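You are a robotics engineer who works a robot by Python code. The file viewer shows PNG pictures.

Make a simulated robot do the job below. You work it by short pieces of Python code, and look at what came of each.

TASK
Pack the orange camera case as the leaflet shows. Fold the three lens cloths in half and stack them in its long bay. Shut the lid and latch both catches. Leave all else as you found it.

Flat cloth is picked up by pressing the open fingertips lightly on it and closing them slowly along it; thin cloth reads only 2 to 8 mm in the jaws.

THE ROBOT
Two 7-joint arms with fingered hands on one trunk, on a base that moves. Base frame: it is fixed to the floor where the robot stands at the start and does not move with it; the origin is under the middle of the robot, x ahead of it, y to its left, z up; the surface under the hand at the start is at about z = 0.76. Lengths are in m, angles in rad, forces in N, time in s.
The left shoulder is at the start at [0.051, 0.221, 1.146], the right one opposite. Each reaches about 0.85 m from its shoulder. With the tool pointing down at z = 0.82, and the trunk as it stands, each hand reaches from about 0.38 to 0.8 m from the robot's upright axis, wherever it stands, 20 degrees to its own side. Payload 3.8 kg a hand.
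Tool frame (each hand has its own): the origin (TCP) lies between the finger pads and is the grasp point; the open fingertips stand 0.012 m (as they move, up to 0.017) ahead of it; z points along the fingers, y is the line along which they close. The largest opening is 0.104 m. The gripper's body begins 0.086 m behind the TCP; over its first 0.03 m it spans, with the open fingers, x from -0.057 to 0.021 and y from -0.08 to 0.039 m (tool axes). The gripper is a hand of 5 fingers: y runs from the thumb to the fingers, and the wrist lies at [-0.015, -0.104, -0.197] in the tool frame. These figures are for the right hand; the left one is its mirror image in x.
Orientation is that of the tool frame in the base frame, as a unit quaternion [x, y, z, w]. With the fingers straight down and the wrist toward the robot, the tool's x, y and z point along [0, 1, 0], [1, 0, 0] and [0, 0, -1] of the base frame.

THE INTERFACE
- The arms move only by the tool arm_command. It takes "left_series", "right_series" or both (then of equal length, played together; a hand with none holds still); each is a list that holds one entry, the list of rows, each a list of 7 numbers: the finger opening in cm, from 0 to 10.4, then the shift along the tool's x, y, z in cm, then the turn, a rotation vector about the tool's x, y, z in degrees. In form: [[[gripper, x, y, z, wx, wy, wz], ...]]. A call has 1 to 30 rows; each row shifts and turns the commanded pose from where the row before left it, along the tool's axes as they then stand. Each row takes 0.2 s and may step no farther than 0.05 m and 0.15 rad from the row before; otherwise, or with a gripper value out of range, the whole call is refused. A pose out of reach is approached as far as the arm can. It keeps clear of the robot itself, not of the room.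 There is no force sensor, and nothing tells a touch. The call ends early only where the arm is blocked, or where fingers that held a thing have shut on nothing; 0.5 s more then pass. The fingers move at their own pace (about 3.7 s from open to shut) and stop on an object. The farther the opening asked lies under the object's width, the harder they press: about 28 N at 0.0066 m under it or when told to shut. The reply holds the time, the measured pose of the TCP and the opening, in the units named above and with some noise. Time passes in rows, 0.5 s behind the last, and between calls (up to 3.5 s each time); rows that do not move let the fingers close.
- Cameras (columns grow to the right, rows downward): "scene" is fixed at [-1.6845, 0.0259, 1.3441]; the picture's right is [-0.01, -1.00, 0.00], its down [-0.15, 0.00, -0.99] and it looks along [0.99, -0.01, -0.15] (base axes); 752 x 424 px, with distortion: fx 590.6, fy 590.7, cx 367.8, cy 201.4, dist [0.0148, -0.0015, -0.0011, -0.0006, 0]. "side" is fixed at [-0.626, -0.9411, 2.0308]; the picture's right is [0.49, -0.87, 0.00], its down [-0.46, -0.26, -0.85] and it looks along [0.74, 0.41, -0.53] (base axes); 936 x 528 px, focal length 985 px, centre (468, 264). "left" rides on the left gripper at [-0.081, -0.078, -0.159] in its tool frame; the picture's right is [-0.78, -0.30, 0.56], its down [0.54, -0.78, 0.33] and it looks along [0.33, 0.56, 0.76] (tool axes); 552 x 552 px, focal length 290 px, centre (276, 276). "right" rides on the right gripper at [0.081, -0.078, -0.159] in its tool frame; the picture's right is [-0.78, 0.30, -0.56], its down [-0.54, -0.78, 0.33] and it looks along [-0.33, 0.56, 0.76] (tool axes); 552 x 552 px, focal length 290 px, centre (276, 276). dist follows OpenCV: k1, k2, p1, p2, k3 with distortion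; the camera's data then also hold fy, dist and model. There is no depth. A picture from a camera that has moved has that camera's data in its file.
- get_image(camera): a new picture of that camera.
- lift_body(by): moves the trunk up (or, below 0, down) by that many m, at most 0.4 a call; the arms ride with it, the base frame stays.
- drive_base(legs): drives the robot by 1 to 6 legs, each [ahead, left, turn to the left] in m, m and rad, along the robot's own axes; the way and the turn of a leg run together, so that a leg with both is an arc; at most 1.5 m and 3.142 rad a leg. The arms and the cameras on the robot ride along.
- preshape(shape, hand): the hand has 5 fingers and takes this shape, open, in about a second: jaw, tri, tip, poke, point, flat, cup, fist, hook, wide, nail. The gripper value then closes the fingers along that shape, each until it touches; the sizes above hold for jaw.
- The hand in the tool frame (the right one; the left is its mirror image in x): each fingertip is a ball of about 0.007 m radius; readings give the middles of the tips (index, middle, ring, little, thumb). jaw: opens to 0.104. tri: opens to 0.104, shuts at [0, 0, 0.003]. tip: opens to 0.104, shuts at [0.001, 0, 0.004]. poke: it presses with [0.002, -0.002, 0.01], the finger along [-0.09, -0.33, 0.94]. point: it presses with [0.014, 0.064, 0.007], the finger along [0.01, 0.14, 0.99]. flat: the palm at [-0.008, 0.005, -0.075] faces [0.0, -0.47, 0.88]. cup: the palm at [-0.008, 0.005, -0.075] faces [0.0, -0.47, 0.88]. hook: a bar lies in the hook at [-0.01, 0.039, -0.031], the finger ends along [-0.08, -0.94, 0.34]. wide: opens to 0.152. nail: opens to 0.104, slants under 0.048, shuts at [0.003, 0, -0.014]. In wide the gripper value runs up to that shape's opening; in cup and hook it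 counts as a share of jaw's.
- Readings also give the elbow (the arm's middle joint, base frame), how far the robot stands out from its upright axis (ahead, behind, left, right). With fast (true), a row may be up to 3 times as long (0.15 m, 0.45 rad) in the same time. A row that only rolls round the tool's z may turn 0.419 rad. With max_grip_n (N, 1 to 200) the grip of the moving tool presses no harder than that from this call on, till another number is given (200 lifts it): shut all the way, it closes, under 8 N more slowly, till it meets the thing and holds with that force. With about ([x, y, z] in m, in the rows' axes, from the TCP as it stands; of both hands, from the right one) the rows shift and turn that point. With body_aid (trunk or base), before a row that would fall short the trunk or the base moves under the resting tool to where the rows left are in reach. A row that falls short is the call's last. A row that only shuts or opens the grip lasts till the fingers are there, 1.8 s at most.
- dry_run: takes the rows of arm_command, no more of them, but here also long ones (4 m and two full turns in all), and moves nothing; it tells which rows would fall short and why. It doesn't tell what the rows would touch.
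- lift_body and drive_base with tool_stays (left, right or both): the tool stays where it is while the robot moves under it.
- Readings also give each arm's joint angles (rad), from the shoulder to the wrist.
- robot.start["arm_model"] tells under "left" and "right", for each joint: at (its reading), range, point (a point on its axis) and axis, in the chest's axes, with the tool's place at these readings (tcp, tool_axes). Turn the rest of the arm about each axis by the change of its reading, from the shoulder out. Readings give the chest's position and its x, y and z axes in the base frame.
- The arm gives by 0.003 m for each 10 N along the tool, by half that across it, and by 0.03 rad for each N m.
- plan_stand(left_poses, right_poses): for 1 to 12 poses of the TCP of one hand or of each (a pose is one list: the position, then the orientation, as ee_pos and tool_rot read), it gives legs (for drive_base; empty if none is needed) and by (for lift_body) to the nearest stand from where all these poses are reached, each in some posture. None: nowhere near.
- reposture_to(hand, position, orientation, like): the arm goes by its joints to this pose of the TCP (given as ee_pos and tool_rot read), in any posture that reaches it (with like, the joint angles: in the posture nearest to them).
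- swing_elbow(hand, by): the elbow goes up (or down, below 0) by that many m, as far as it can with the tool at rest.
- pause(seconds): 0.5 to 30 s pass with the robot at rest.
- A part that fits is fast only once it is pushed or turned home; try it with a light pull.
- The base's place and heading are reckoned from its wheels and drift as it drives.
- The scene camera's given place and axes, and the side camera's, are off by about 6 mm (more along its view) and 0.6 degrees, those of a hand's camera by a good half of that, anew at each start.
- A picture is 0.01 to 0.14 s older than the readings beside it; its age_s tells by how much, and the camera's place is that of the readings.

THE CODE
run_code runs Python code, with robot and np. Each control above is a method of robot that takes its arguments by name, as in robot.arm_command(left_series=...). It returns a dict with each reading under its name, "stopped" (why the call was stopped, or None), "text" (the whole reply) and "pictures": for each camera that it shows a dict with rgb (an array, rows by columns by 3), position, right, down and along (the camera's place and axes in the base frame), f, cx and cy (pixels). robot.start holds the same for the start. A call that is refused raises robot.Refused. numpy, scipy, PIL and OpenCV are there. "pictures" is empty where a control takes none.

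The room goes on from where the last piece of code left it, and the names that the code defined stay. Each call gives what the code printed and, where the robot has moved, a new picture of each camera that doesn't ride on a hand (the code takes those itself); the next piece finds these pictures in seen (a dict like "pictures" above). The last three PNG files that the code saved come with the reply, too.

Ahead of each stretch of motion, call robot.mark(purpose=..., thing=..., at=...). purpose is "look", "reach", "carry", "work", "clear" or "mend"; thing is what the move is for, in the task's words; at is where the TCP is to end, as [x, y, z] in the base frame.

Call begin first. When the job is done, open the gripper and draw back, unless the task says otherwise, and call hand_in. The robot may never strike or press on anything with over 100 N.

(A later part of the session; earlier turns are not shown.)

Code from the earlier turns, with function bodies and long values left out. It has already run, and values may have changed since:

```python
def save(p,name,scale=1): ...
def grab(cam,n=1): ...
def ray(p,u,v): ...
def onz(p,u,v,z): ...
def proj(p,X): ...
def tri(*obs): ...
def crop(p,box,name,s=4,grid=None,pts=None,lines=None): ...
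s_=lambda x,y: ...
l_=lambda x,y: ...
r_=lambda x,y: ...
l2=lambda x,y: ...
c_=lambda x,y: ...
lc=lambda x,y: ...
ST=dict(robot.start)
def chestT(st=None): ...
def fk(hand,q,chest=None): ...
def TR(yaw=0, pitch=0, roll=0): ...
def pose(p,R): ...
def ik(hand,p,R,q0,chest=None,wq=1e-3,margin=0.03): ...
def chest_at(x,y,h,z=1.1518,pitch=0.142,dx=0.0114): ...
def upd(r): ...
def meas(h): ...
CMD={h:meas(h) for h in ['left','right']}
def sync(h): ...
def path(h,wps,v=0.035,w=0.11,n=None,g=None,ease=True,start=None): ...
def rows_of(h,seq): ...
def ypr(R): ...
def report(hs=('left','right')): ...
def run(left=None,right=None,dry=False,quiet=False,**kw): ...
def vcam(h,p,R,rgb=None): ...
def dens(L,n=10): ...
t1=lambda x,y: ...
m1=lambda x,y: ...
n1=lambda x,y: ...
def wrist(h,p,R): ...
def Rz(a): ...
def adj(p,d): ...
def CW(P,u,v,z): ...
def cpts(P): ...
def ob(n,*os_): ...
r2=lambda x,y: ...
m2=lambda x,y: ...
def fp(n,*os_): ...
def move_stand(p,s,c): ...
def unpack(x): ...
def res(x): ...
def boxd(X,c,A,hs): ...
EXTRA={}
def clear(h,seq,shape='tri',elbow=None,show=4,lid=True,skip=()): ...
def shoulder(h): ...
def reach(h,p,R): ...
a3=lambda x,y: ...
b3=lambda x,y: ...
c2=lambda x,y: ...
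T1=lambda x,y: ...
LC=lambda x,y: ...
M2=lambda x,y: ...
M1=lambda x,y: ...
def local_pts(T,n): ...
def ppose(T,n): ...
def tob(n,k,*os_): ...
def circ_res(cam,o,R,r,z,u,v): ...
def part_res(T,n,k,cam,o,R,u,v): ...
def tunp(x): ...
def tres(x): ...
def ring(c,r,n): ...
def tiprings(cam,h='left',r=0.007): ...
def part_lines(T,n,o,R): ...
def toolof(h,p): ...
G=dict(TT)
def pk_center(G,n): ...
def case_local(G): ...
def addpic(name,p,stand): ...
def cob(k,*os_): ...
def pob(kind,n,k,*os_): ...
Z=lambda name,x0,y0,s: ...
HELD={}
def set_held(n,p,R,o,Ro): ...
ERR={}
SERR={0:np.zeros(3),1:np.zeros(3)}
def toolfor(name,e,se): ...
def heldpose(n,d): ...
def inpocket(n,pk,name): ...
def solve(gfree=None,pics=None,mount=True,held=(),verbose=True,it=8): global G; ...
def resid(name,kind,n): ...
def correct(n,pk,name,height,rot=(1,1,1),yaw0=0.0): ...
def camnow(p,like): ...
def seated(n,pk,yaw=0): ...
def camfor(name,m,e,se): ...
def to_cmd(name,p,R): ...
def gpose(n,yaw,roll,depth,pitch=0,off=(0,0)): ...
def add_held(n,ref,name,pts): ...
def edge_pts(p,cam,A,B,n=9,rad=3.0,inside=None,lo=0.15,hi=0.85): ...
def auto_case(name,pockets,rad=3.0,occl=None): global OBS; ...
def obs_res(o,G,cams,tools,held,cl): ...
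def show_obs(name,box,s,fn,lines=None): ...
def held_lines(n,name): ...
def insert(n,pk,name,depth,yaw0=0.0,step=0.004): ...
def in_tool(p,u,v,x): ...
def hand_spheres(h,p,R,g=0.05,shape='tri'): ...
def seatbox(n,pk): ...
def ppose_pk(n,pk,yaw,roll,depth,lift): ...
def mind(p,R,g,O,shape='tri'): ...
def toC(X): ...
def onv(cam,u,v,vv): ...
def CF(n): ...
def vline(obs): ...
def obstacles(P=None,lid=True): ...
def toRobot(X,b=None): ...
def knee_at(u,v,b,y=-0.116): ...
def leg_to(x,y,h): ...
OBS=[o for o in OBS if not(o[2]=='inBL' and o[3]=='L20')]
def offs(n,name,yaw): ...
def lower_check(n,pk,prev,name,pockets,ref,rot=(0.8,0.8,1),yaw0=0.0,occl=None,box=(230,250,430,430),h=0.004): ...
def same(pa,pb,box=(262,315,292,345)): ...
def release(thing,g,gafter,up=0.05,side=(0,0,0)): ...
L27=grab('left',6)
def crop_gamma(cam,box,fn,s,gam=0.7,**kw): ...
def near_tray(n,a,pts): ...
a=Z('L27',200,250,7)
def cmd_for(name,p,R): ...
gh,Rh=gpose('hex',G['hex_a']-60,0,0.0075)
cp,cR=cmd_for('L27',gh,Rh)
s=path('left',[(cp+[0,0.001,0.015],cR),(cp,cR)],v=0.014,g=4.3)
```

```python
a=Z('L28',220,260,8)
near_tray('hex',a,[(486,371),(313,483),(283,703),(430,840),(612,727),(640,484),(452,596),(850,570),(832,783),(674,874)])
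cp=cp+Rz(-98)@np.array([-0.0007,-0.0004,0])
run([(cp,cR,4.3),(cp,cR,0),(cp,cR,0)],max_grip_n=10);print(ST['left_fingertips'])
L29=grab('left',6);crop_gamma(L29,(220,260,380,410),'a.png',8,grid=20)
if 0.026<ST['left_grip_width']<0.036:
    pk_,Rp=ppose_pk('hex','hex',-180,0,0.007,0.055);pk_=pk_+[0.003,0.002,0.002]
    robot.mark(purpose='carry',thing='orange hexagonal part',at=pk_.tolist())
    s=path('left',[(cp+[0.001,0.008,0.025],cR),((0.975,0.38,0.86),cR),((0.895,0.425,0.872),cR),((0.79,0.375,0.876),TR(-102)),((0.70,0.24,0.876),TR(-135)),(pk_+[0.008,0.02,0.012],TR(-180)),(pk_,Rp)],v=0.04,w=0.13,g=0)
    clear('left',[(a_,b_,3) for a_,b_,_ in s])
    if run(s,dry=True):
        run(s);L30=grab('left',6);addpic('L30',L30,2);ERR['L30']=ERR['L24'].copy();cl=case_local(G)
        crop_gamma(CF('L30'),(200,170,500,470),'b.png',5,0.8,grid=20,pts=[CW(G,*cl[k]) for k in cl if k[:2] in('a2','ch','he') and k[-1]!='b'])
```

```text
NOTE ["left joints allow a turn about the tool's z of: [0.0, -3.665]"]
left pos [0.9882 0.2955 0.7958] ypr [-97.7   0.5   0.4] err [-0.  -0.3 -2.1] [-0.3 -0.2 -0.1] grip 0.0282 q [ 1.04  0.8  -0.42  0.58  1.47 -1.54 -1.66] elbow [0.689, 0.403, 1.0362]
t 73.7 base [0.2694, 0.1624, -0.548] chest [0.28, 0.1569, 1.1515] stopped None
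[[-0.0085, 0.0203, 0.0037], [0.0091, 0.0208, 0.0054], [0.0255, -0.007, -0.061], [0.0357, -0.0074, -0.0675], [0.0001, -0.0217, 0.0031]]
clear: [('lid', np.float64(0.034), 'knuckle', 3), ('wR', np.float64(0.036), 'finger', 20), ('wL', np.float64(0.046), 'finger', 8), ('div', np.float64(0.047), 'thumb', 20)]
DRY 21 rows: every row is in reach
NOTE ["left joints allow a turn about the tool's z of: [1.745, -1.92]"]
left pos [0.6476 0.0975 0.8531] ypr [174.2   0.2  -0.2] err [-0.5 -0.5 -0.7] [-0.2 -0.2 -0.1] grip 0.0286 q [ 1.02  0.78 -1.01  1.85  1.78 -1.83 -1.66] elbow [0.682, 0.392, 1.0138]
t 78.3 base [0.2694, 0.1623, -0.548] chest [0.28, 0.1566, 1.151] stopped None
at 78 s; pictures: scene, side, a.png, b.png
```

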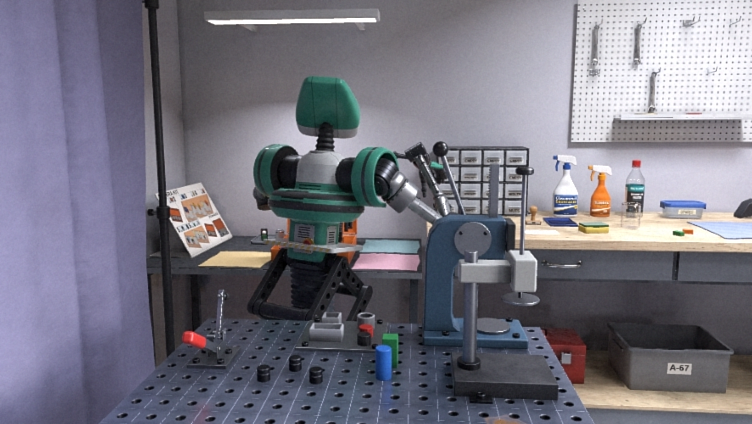

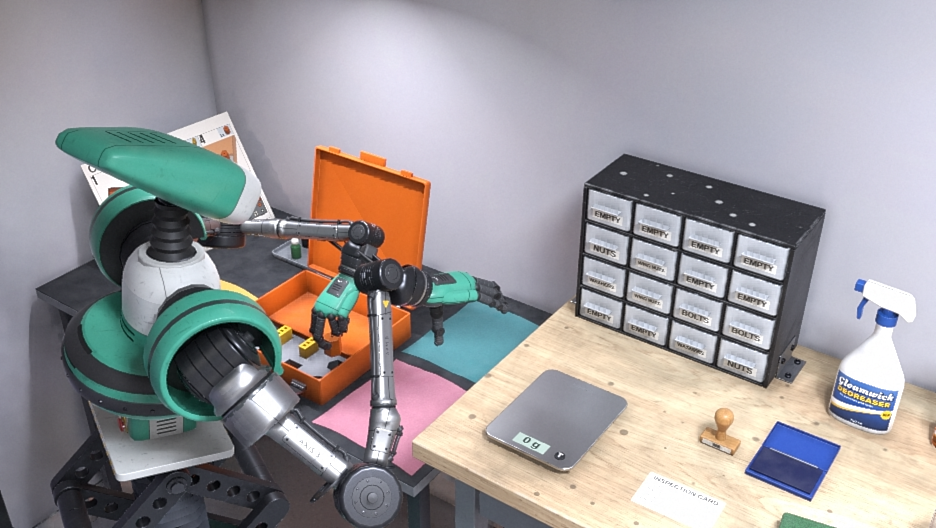

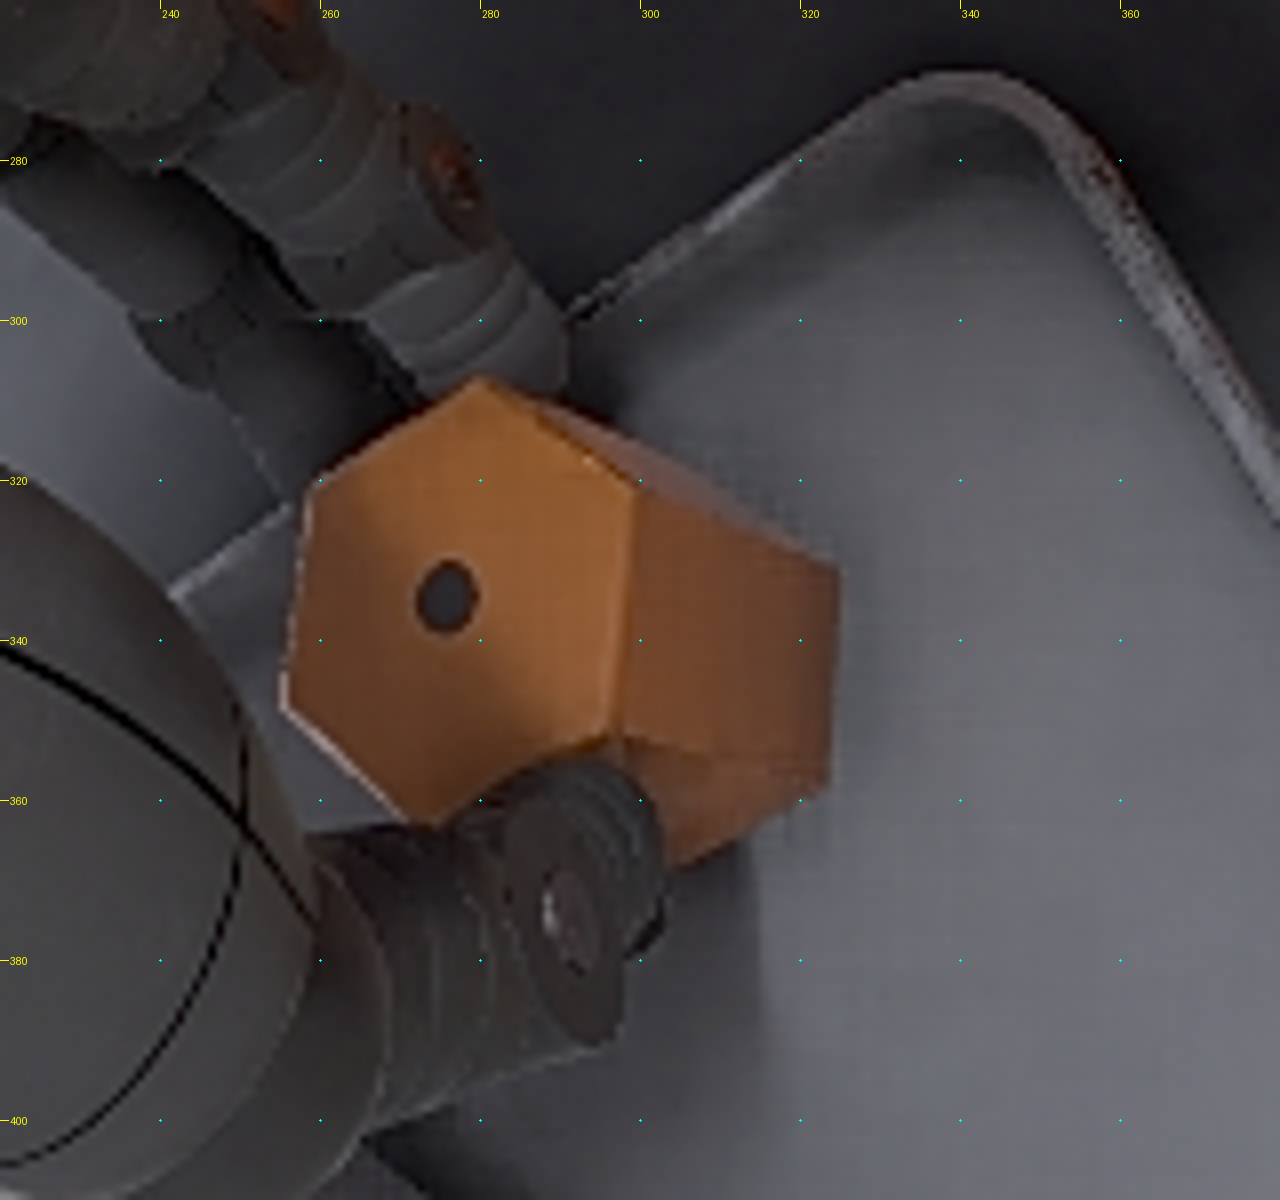

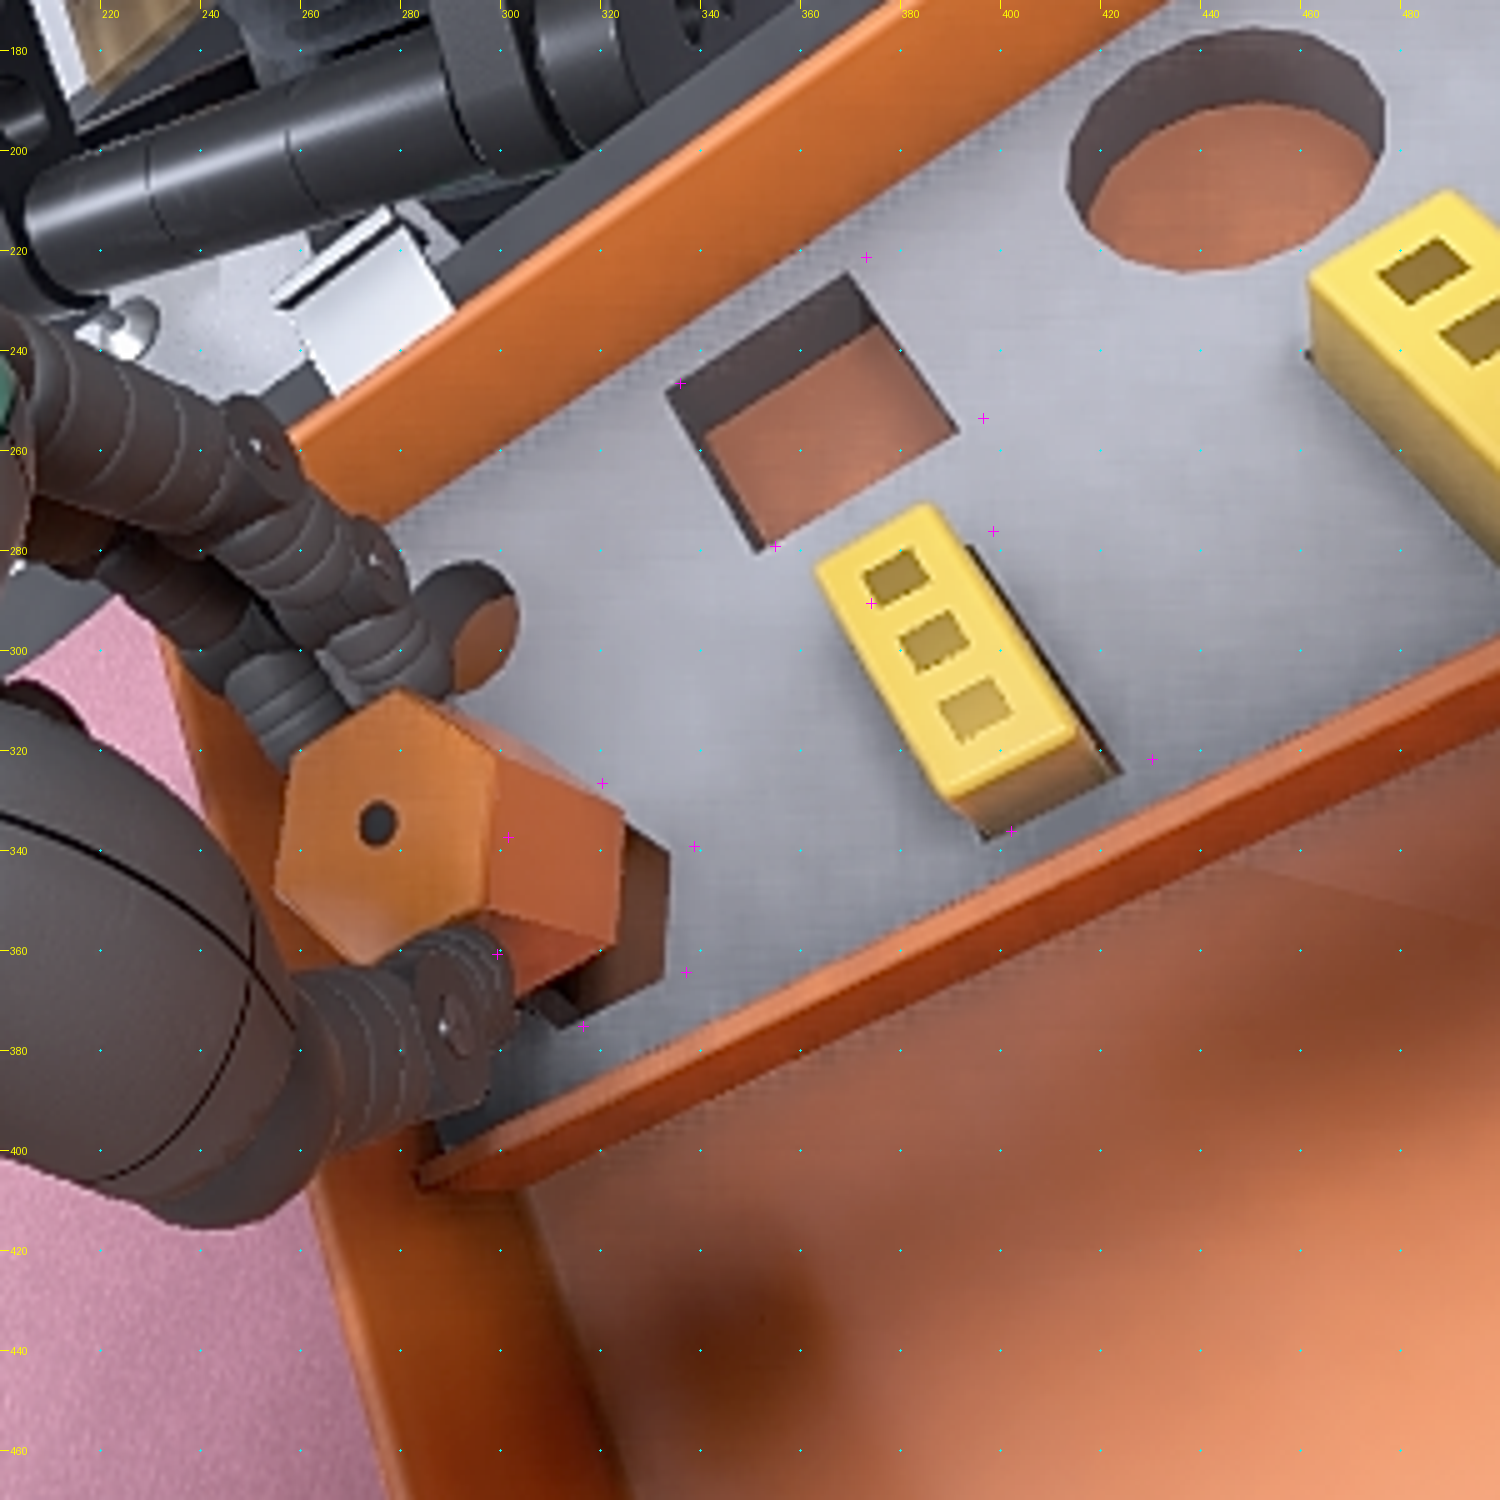

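```python
def near_case(a,pts,pref=None):
    name=a(0,0)[0];cam=CF(name);pr={k:proj(cam,CW(G,*v)) for k,v in case_local(G).items() if k[-1]!='b' and k[:2] not in('in','fl','fo','dv','bo')};out=[]
    for p in pts:
        _,u,v=a(*p);k=min(pr,key=lambda k:np.hypot(*(pr[k]-[u,v])));OBS.append(('case','',k,name,u,v));out.append(k)
    print(out)
def near_held(n,ref,a,pts):
    name=a(0,0)[0];cam=CF(name);p,R=toolfor(name,ERR[name],SERR);ho,hR=heldpose(n,HELD[n]['d'])
    pr={k:proj(cam,p+R@(ho+hR@v)) for k,v in local_pts(G,n).items()};d={}
    for q in pts:
        _,u,v=a(*q);d[min(pr,key=lambda k:np.hypot(*(pr[k]-[u,v])))]=(u,v)
    print(list(d));add_held(n,ref,name,d)
a=Z('L30',200,170,5)
near_case(a,[(663,390),(848,271),(961,431),(758,556),(971,543),(1126,772),(986,843),(671,851),(664,979),(561,1031)])
solve(gfree=[],pics=['L27','L28','L30'],mount=False,it=4)
print(len(auto_case('L30',['sil','chg'])))
set_held('hex',*toolfor('L28',ERR['L28'],SERR),*ppose(G,'hex'))
near_held('hex','L28',a,[(400,686),(289,757),(273,894),(485,911),(499,759),(378,823),(627,809),(615,945)])
solve(gfree=[],pics=['L27','L28','L30'],held=['hex'],mount=False,it=5);print(HELD['hex']['d'],inpocket('hex','hex','L30'))
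e=inpocket('hex','hex','L30')[1][2];y0=round(e/60)*60;print(y0)
L31=lower_check('hex','hex','L30','L31',['chg','sil'],'L28',yaw0=y0,box=(230,210,440,420))
```

```text
['chgFR', 'chgFL', 'chgBL', 'chgBR', 'a2FL', 'a2BL', 'a2BR', 'hex1', 'hex0', 'hex5']
rms 1.14 bad [(('chg', 'BL', 'L27'), [-0.1, 1.9]), (('hex', 'v1b', 'L28'), [-1.3, 0.5])]
27
['v4', 'v5', 'v0', 'v2', 'v3', 'c', 'v3b', 'v2b']
rms 0.99 bad [(('chg', 'BL', 'L27'), [-0.1, 2.0]), (('hex', 'v1b', 'L28'), [-1.4, 0.5]), (('hex', 'c', 'L30'), [0.3, 1.0])]
[-0.0135  0.0141 -0.002   0.0006 -0.0004 -0.001 ] (array([0.0026, 0.0068, 0.0323]), array([  -0.6302,    0.3678, -119.799 ]))
-120
NOTE ["left joints allow a turn about the tool's z of: [1.745, -2.269]"]
left pos [0.645  0.0912 0.8242] ypr [173.9  -0.3   0.4] err [ 0.6 -0.1 -1.4] [-0.  -0.1 -0. ] grip 0.0286 q [ 0.98  0.76 -1.04  1.82  1.71 -1.79 -1.7 ] elbow [0.6773, 0.3881, 1.0029]
t 79.7 base [0.2694, 0.1623, -0.548] chest [0.28, 0.1568, 1.151] stopped None
27
rms 0.76 bad [(('hex', 'v1b', 'L28'), [-1.2, 0.4]), (('hex', 'c', 'L30'), [0.3, 1.0])]
(array([-0.0003, -0.0008,  0.0042]), array([  -0.1692,    0.1372, -119.8535]))
at 80 s; pictures: scene, side, b.png
```

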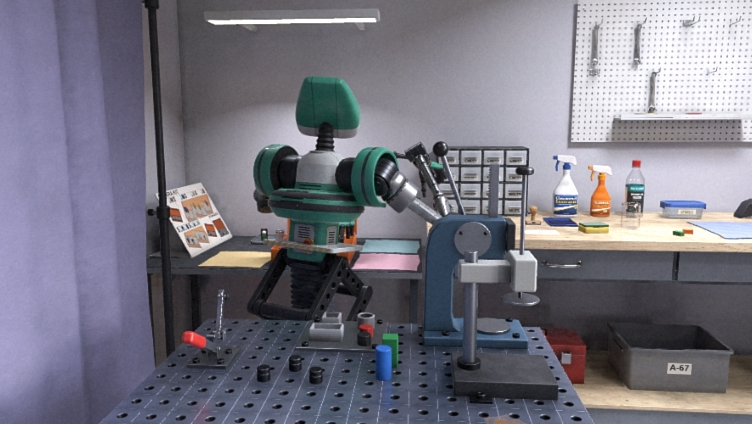

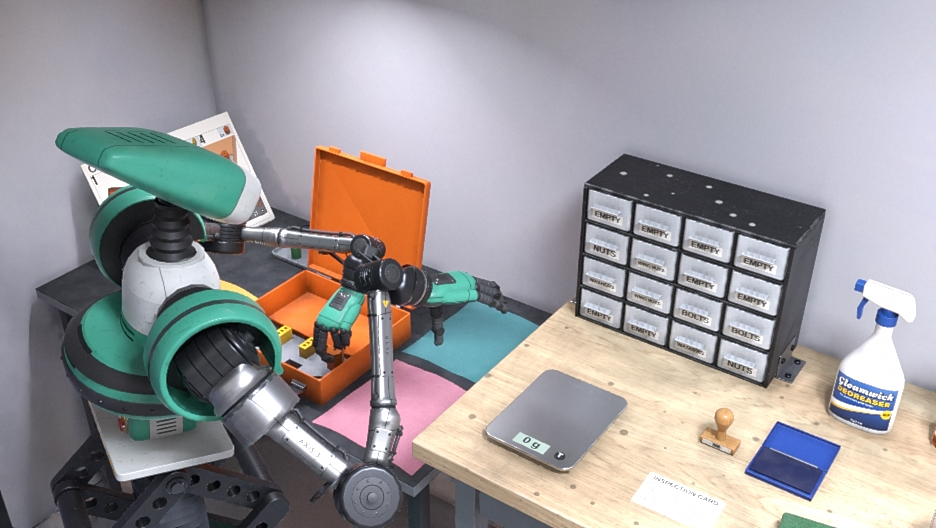

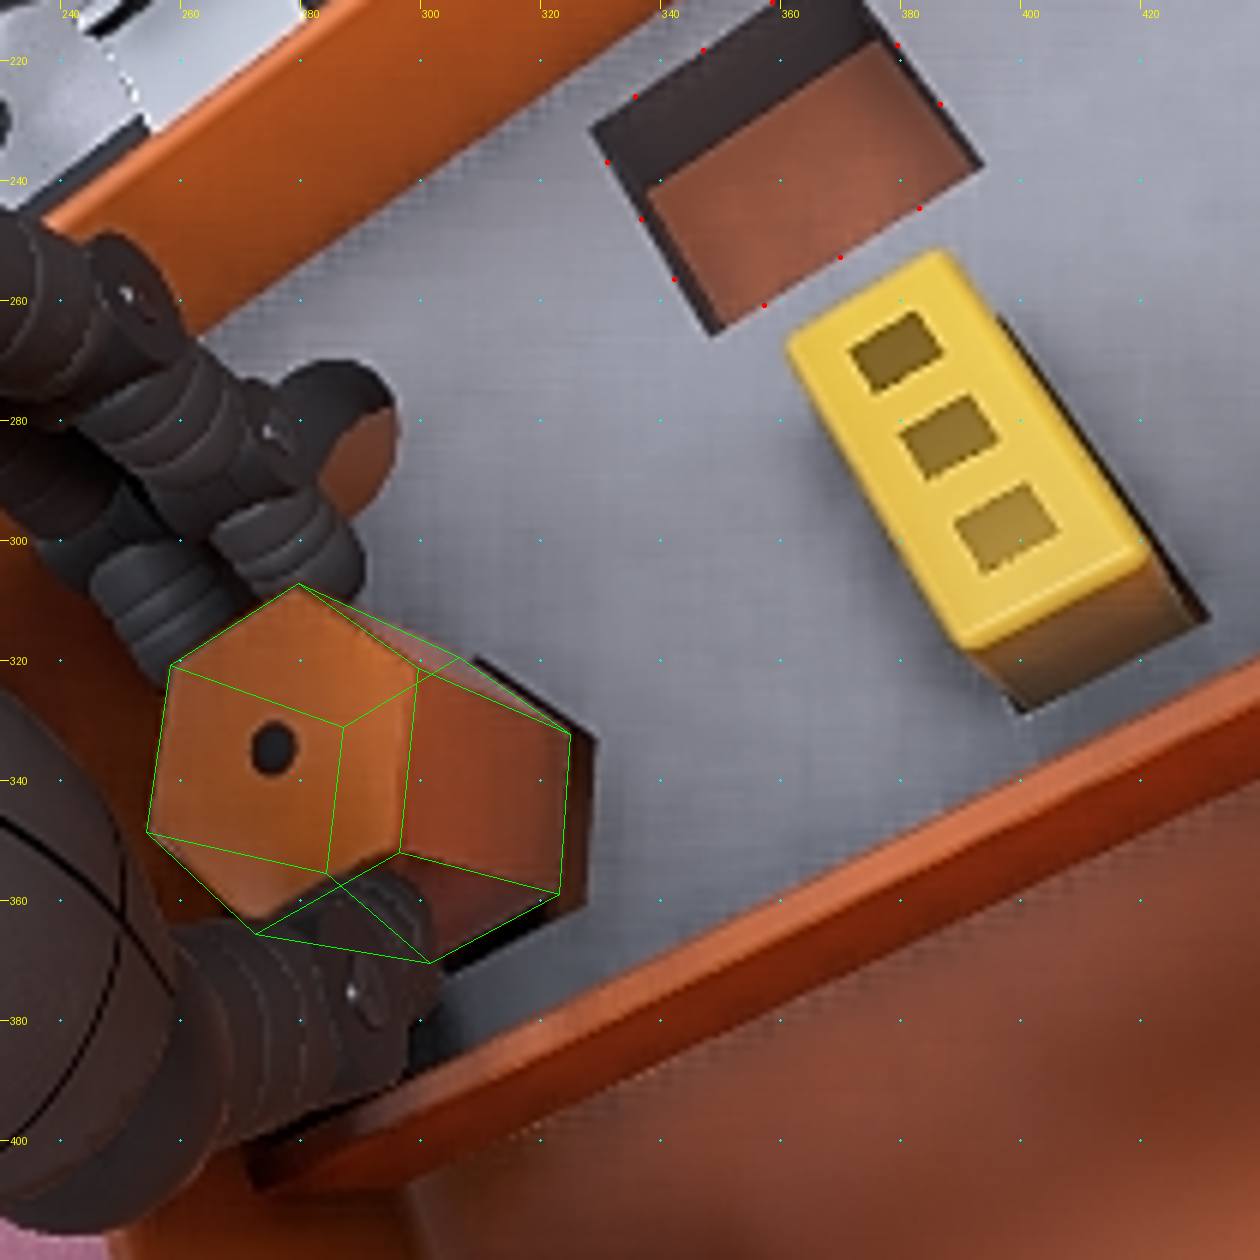

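```python
e0=meas('left')[0][2]-CMD['left'][0][2]
e=insert('hex','hex','L31',0.010,yaw0=y0);L32=grab('left',3);sm=same(L31,L32);print(e0,e,sm)
crop(L32,(230,260,400,420),'a.png',6,grid=20)
if e-e0<0.0016 and max(abs(sm[0]),abs(sm[1]))<=2:
    L33=release('orange hexagonal part',3.8,4.8,up=0.052)
    crop(camnow(L33,'L31'),(230,260,430,440),'b.png',6,grid=20,lines=seated('hex','hex')[:1])
EXTRA['hex']=seatbox('hex','hex')
TRAYB={n:(ppose(G,n)[0]+[0,0,(G[n+'_h'] if n!='grn' else 0.053)/2],ppose(G,n)[1],np.array([G[n+'_r']*0.95]*2+[(G[n+'_h'] if n!='grn' else 0.053)/2]) if n!='chg' else np.array([0.018,0.018,0.0177])) for n in ['sil','blk','grn','chg']}
O=obstacles()
for yaw,roll in [(-20,-15),(-30,-15),(-30,-12),(-20,-20),(-12,-20),(-40,-12)]:
    p,R=gpose('sil',yaw,roll,0.009);d=[mind(p,R,0.051,{k:o}) for k,o in list(TRAYB.items())[1:]+[(k,O[k]) for k in['lid','wall']]]
    print(yaw,roll,reach('left',p,R),[(k,round(x,3)) for x,k,t in d],'pocket',[reach('left',*ppose_pk('sil','sil',y,roll,0.009,l)) for y,l in[(-90,0.05),(-97,0.05),(-90,0.0)]])
```

```text
NOTE ["left joints allow a turn about the tool's z of: [1.745, -3.316]"]
left pos [0.6446 0.0912 0.8105] ypr [173.9  -0.3   0.4] err [-0.2 -0.9 -0.8] [-0.  -0.1 -0. ] grip 0.0286 q [ 0.96  0.76 -1.05  1.8   1.69 -1.77 -1.73] elbow [0.6751, 0.3881, 0.9991]
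t 80.9 base [0.2694, 0.1623, -0.548] chest [0.2801, 0.1568, 1.151] stopped None
-0.0013911683461571567 -0.0008374311540561008 (0, 0, 0.99)
NOTE ["left joints allow a turn about the tool's z of: [1.745, -1.92]"]
left pos [0.6472 0.0953 0.8632] ypr [173.7  -0.5   0.5] err [ 0.4  0.2 -0.1] [ 0.2 -0.   0.2] grip 0.0469 q [ 1.05  0.79 -1.03  1.87  1.8  -1.82 -1.66] elbow [0.6847, 0.3922, 1.0219]
t 83.0 base [0.2694, 0.1624, -0.548] chest [0.2795, 0.1569, 1.1518] stopped None
-20 -15 0.604 [('blk', np.float64(0.024)), ('grn', np.float64(0.031)), ('chg', np.float64(0.03)), ('lid', np.float64(0.037)), ('wall', np.float64(0.016))] pocket [0.278, 0.287, 0.302]
-30 -15 0.624 [('blk', np.float64(0.019)), ('grn', np.float64(0.031)), ('chg', np.float64(0.024)), ('lid', np.float64(0.052)), ('wall', np.float64(0.016))] pocket [0.278, 0.287, 0.302]
-30 -12 0.616 [('blk', np.float64(0.02)), ('grn', np.float64(0.032)), ('chg', np.float64(0.024)), ('lid', np.float64(0.042)), ('wall', np.float64(0.017))] pocket [0.267, 0.277, 0.292]
-20 -20 0.615 [('blk', np.float64(0.021)), ('grn', np.float64(0.029)), ('chg', np.float64(0.03)), ('lid', np.float64(0.054)), ('wall', np.float64(0.016))] pocket [0.295, 0.304, 0.319]
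-12 -20 0.598 [('blk', np.float64(0.022)), ('grn', np.float64(0.029)), ('chg', np.float64(0.034)), ('lid', np.float64(0.043)), ('wall', np.float64(0.017))] pocket [0.295, 0.304, 0.319]
-40 -12 0.635 [('blk', np.float64(0.014)), ('grn', np.float64(0.034)), ('chg', np.float64(0.019)), ('lid', np.float64(0.059)), ('wall', np.float64(0.011))] pocket [0.267, 0.277, 0.292]
at 83 s; pictures: scene, side, a.png, b.png
```

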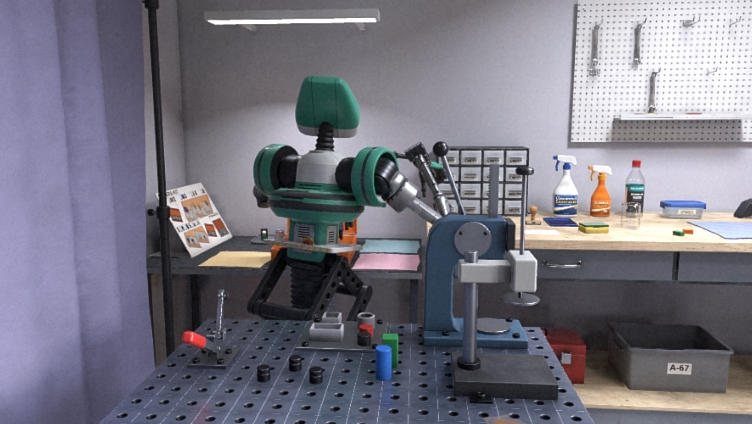

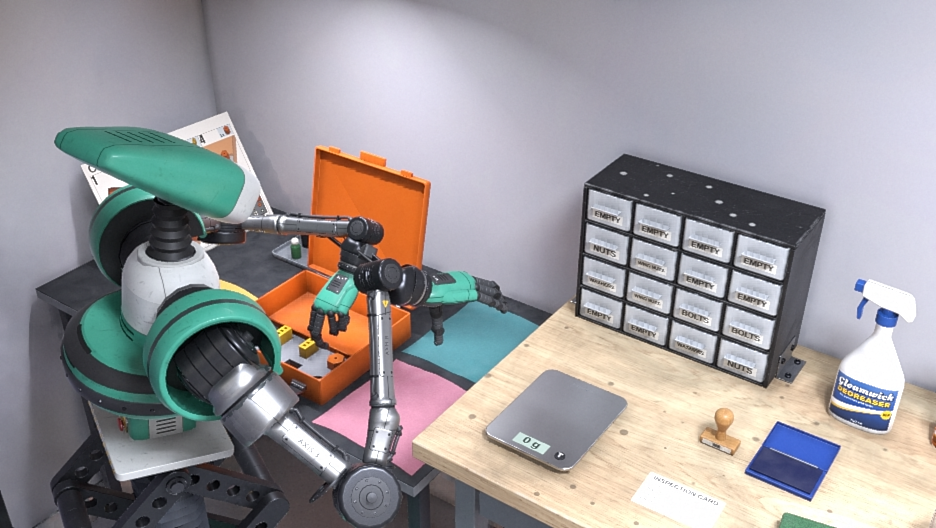

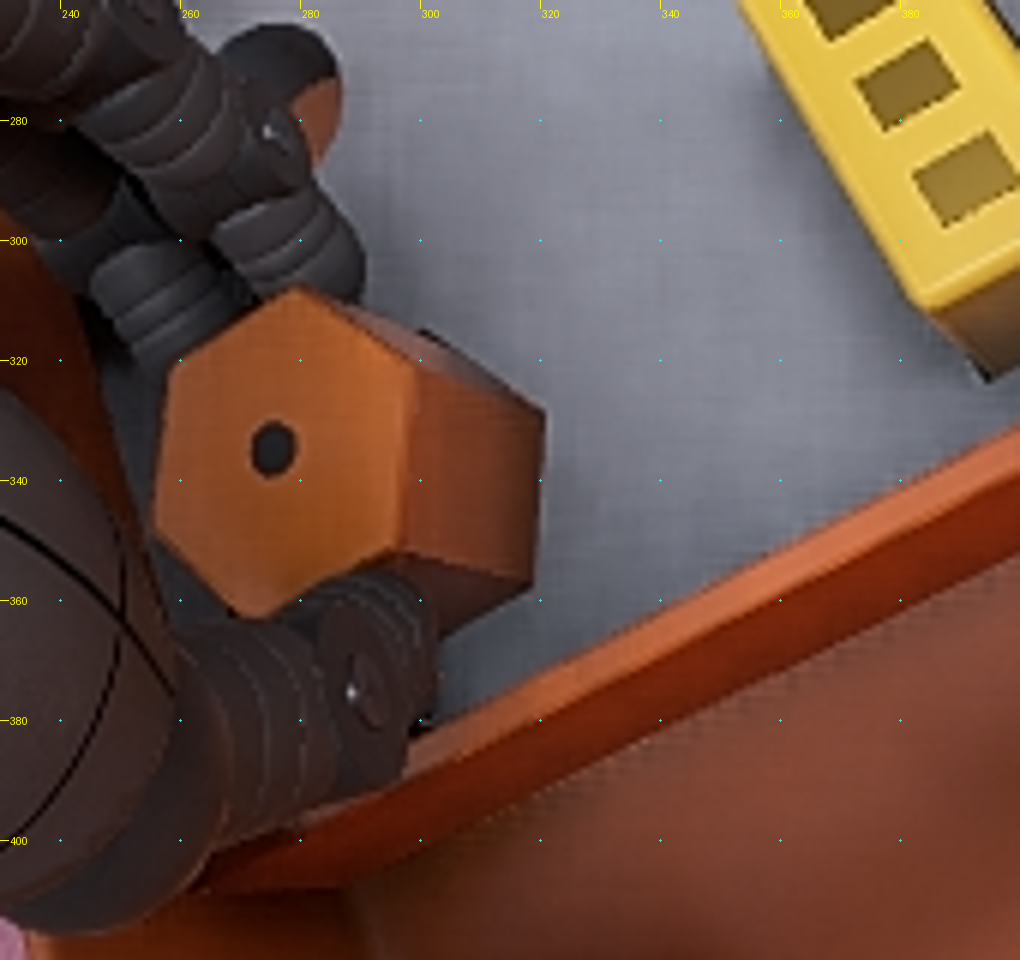

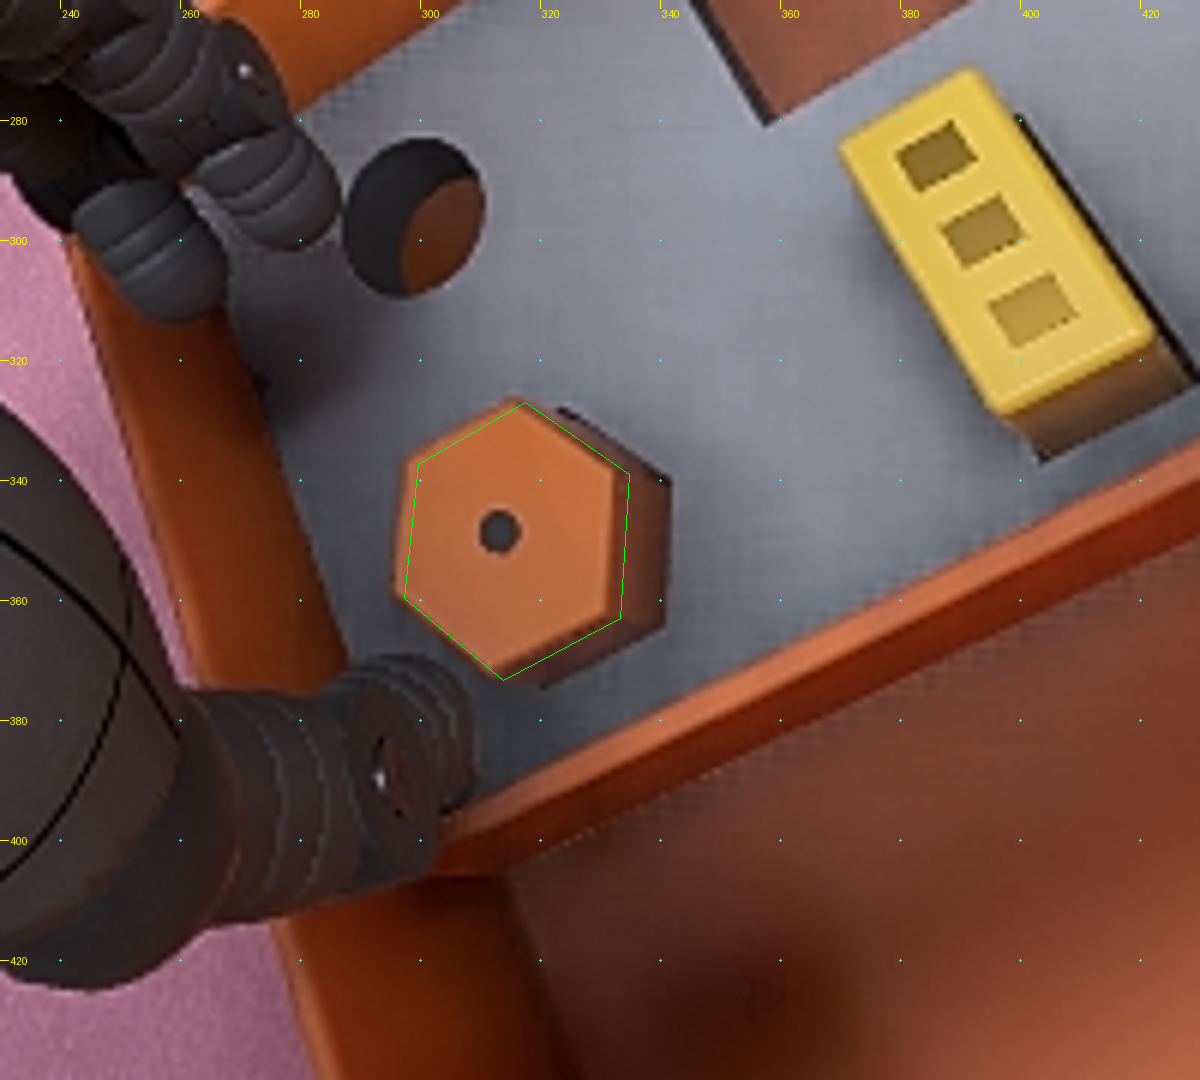

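```python
gs,Rs=gpose('sil',-18,-16,0.009)
robot.mark(purpose='reach',thing='silver lens',at=gs.tolist())
s=path('left',[((0.70,0.23,0.88),TR(-138,0,-3)),((0.79,0.39,0.885),TR(-80,0,-9)),((0.93,0.45,0.875),TR(-32,0,-15)),(gs+[-0.008,0.006,0.04],Rs)],v=0.042,w=0.135,g=5.1)
EXTRA.update({'T'+k:v for k,v in TRAYB.items()})
clear('left',s,show=6)
if run(s+[(gs,Rs,5.1)],dry=True):
    run(s);L34=grab('left',6);addpic('L34',L34,2);ERR['L34']=np.zeros(6)
    crop_gamma(CF('L34'),(200,220,440,460),'a.png',6,grid=20,pts=[ppose(G,n)[0]+ppose(G,n)[1]@v for n in['chg','sil'] for v in local_pts(G,n).values()])
```

```text
clear: [('Tsil', np.float64(0.022), 'finger', 24), ('wall', np.float64(0.025), 'finger', 24), ('Tgrn', np.float64(0.028), 'thumb', 22), ('Tblk', np.float64(0.037), 'thumb', 23), ('lid', np.float64(0.037), 'cam', 24), ('Tchg', np.float64(0.044), 'finger', 24)]
DRY 26 rows: every row is in reach
NOTE ["left joints allow a turn about the tool's z of: [0.349, -1.745]"]
left pos [1.0504 0.4027 0.8331] ypr [-17.7  -0.4 -16.2] err [-0.7  0.4 -1.5] [ 0.3 -0.2 -0.4] grip 0.05 q [ 0.95  1.25 -0.88  0.88  1.9  -0.84 -0.32] elbow [0.65, 0.5071, 1.081]
t 88.5 base [0.2694, 0.1623, -0.548] chest [0.2801, 0.1569, 1.151] stopped None
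at 89 s; pictures: scene, side, a.png
```

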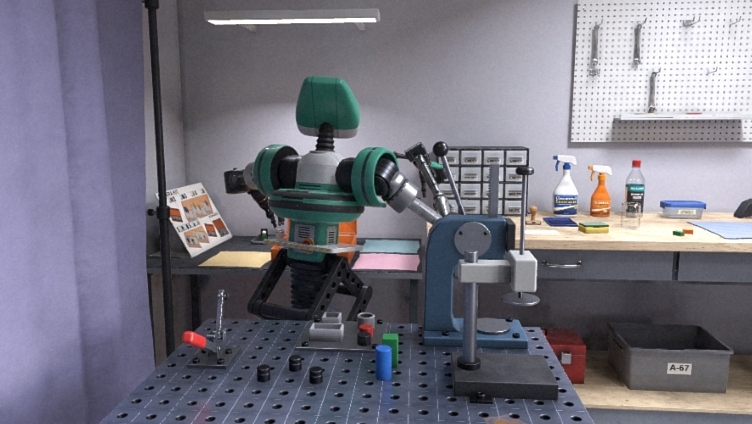

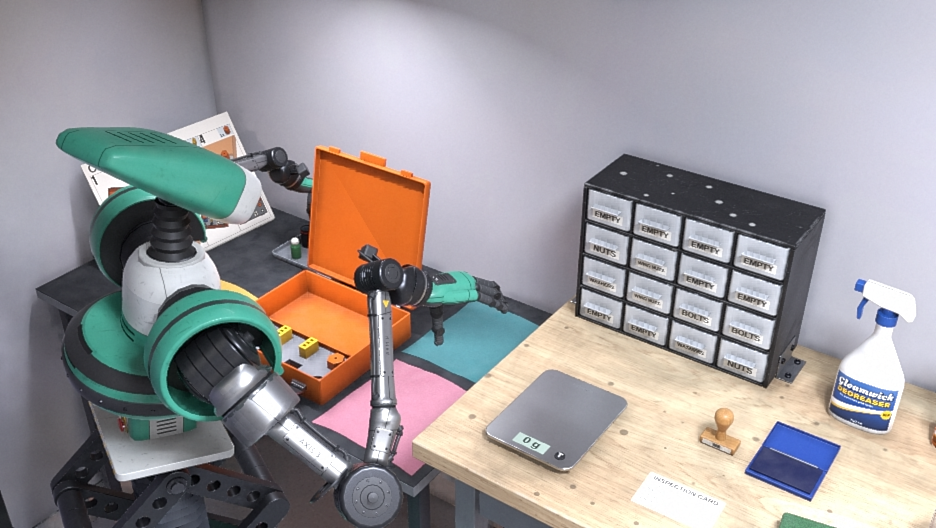

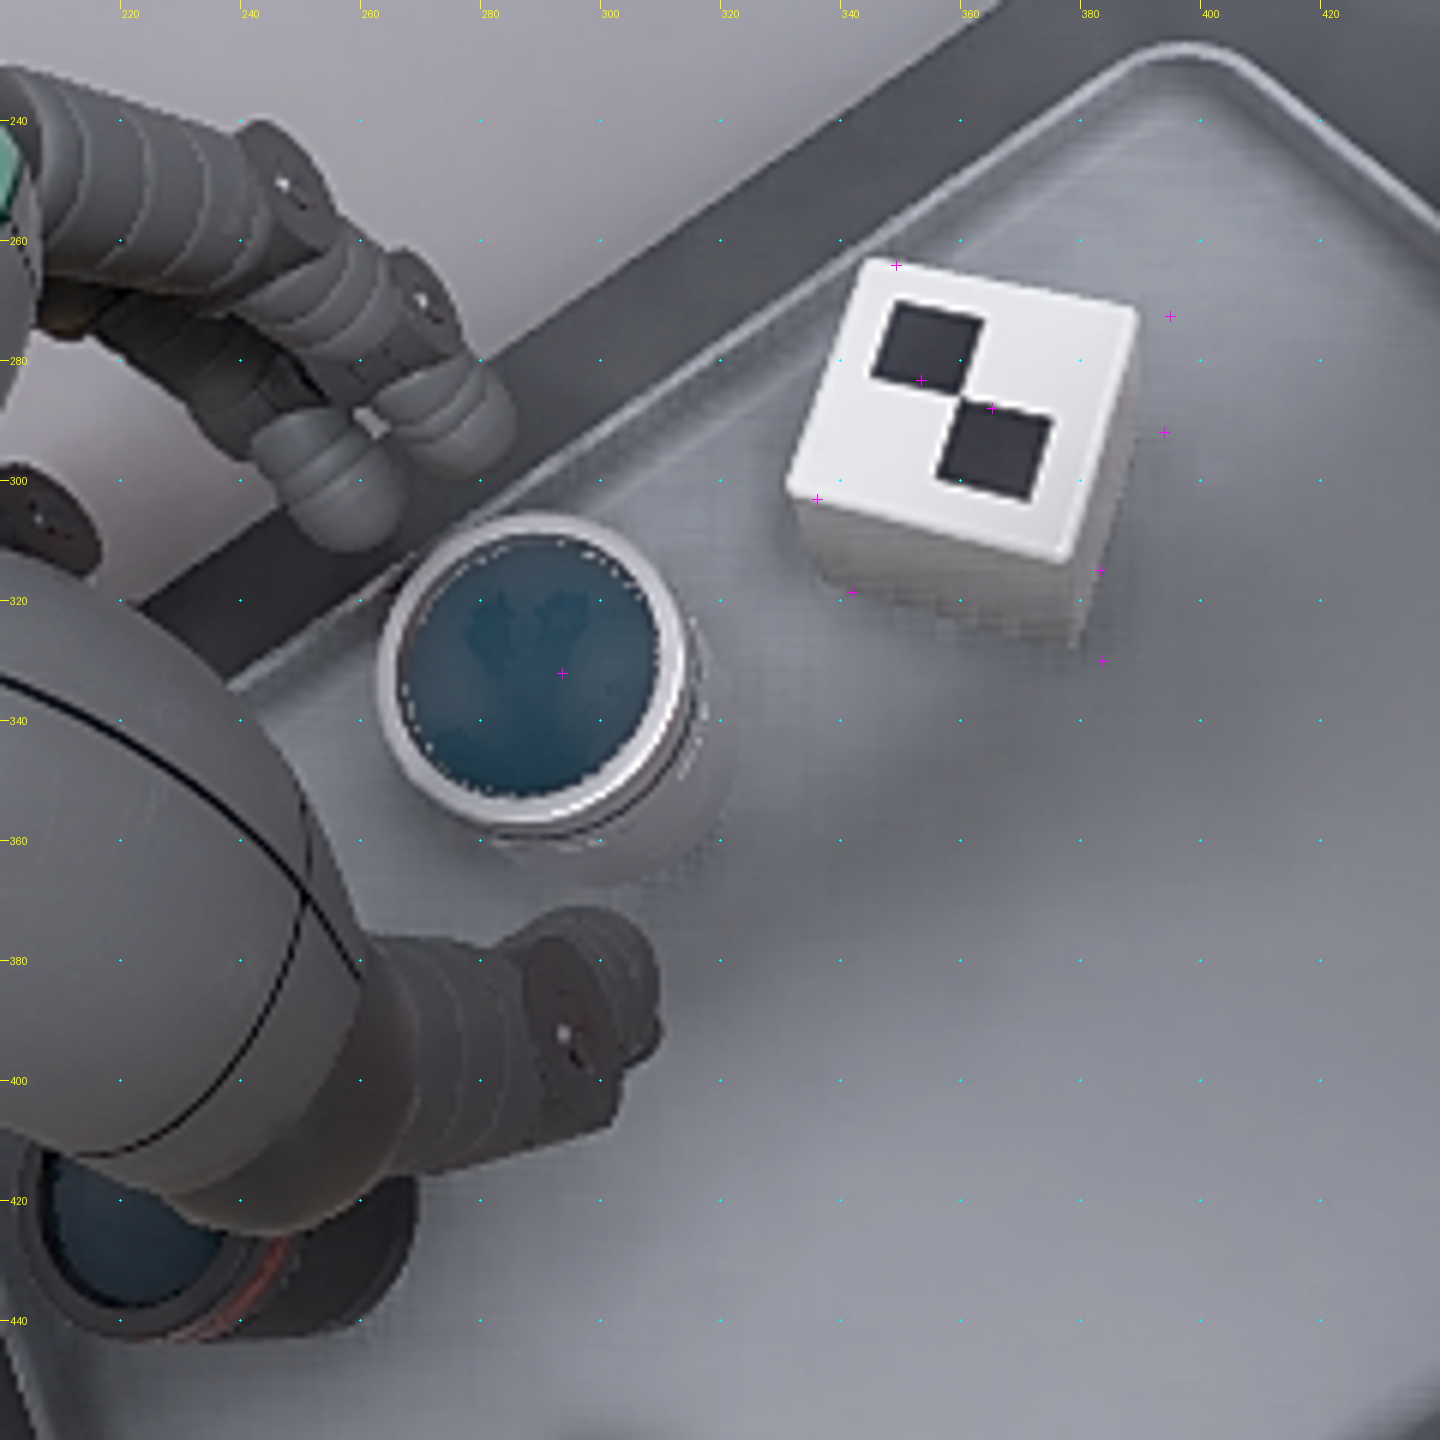

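```python
a=Z('L34',200,220,6)
pob('tray','chg','BL',a(865,255));pob('tray','chg','BR',a(1141,309));pob('tray','chg','FR',a(1070,566));pob('tray','chg','FL',a(784,492));pob('tray','chg','c',a(961,398));pob('tray','chg','FLb',a(825,583))
pob('tray','sil','top',a(375,680),a(537,512),a(688,660),a(525,825),a(425,556),a(645,556),a(640,775),a(415,778));pob('tray','blk','bot',a(419,1210),a(385,1295));pob('tray','blk','top',a(130,1339))
solve(gfree=['sil_x','sil_y'],pics=['L27','L34'],mount=False,it=4)
gs,Rs=gpose('sil',-18,-16,0.009,off=(-0.0005,0));cp,cR=cmd_for('L34',gs,Rs);print(cp,ypr(cR),reach('left',cp,cR),G['sil_x'],G['sil_y'])
s=path('left',[(cp+[-0.001,0,0.015],cR),(cp,cR)],v=0.015,g=5.1)
if run(s,dry=True):
    run(s);L35=grab('left',6);addpic('L35',L35,2);ERR['L35']=ERR['L34'].copy()
    crop_gamma(CF('L35'),(220,230,420,400),'a.png',7,grid=20,lines=part_lines(G,'sil',*ppose(G,'sil')));print(offs('sil','L35',-18))
```

```text
rms 1.18 bad [(('chg', 'BL', 'L27'), [-0.2, 1.9]), (('sil', 'top', 'L34'), [-1.0])]
[1.063  0.3973 0.7987] [-18.2188   0.828  -15.7522] 0.602 1.059652425637323 0.39546771526339053
DRY 4 rows: every row is in reach
NOTE ["left joints allow a turn about the tool's z of: [0.175, -1.571]"]
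left pos [1.0631 0.397  0.7964] ypr [-18.2   0.6 -15.9] err [ 0.1 -0.3 -2.3] [ 0.2 -0.1 -0. ] grip 0.05 q [ 0.96  1.12 -0.85  0.7   1.9  -0.83 -0.45] elbow [0.6638, 0.4779, 1.0589]
t 89.7 base [0.2694, 0.1624, -0.548] chest [0.2802, 0.1569, 1.151] stopped None
[-0.0009  0.0006  0.0094]
at 90 s; pictures: scene, side, a.png
```

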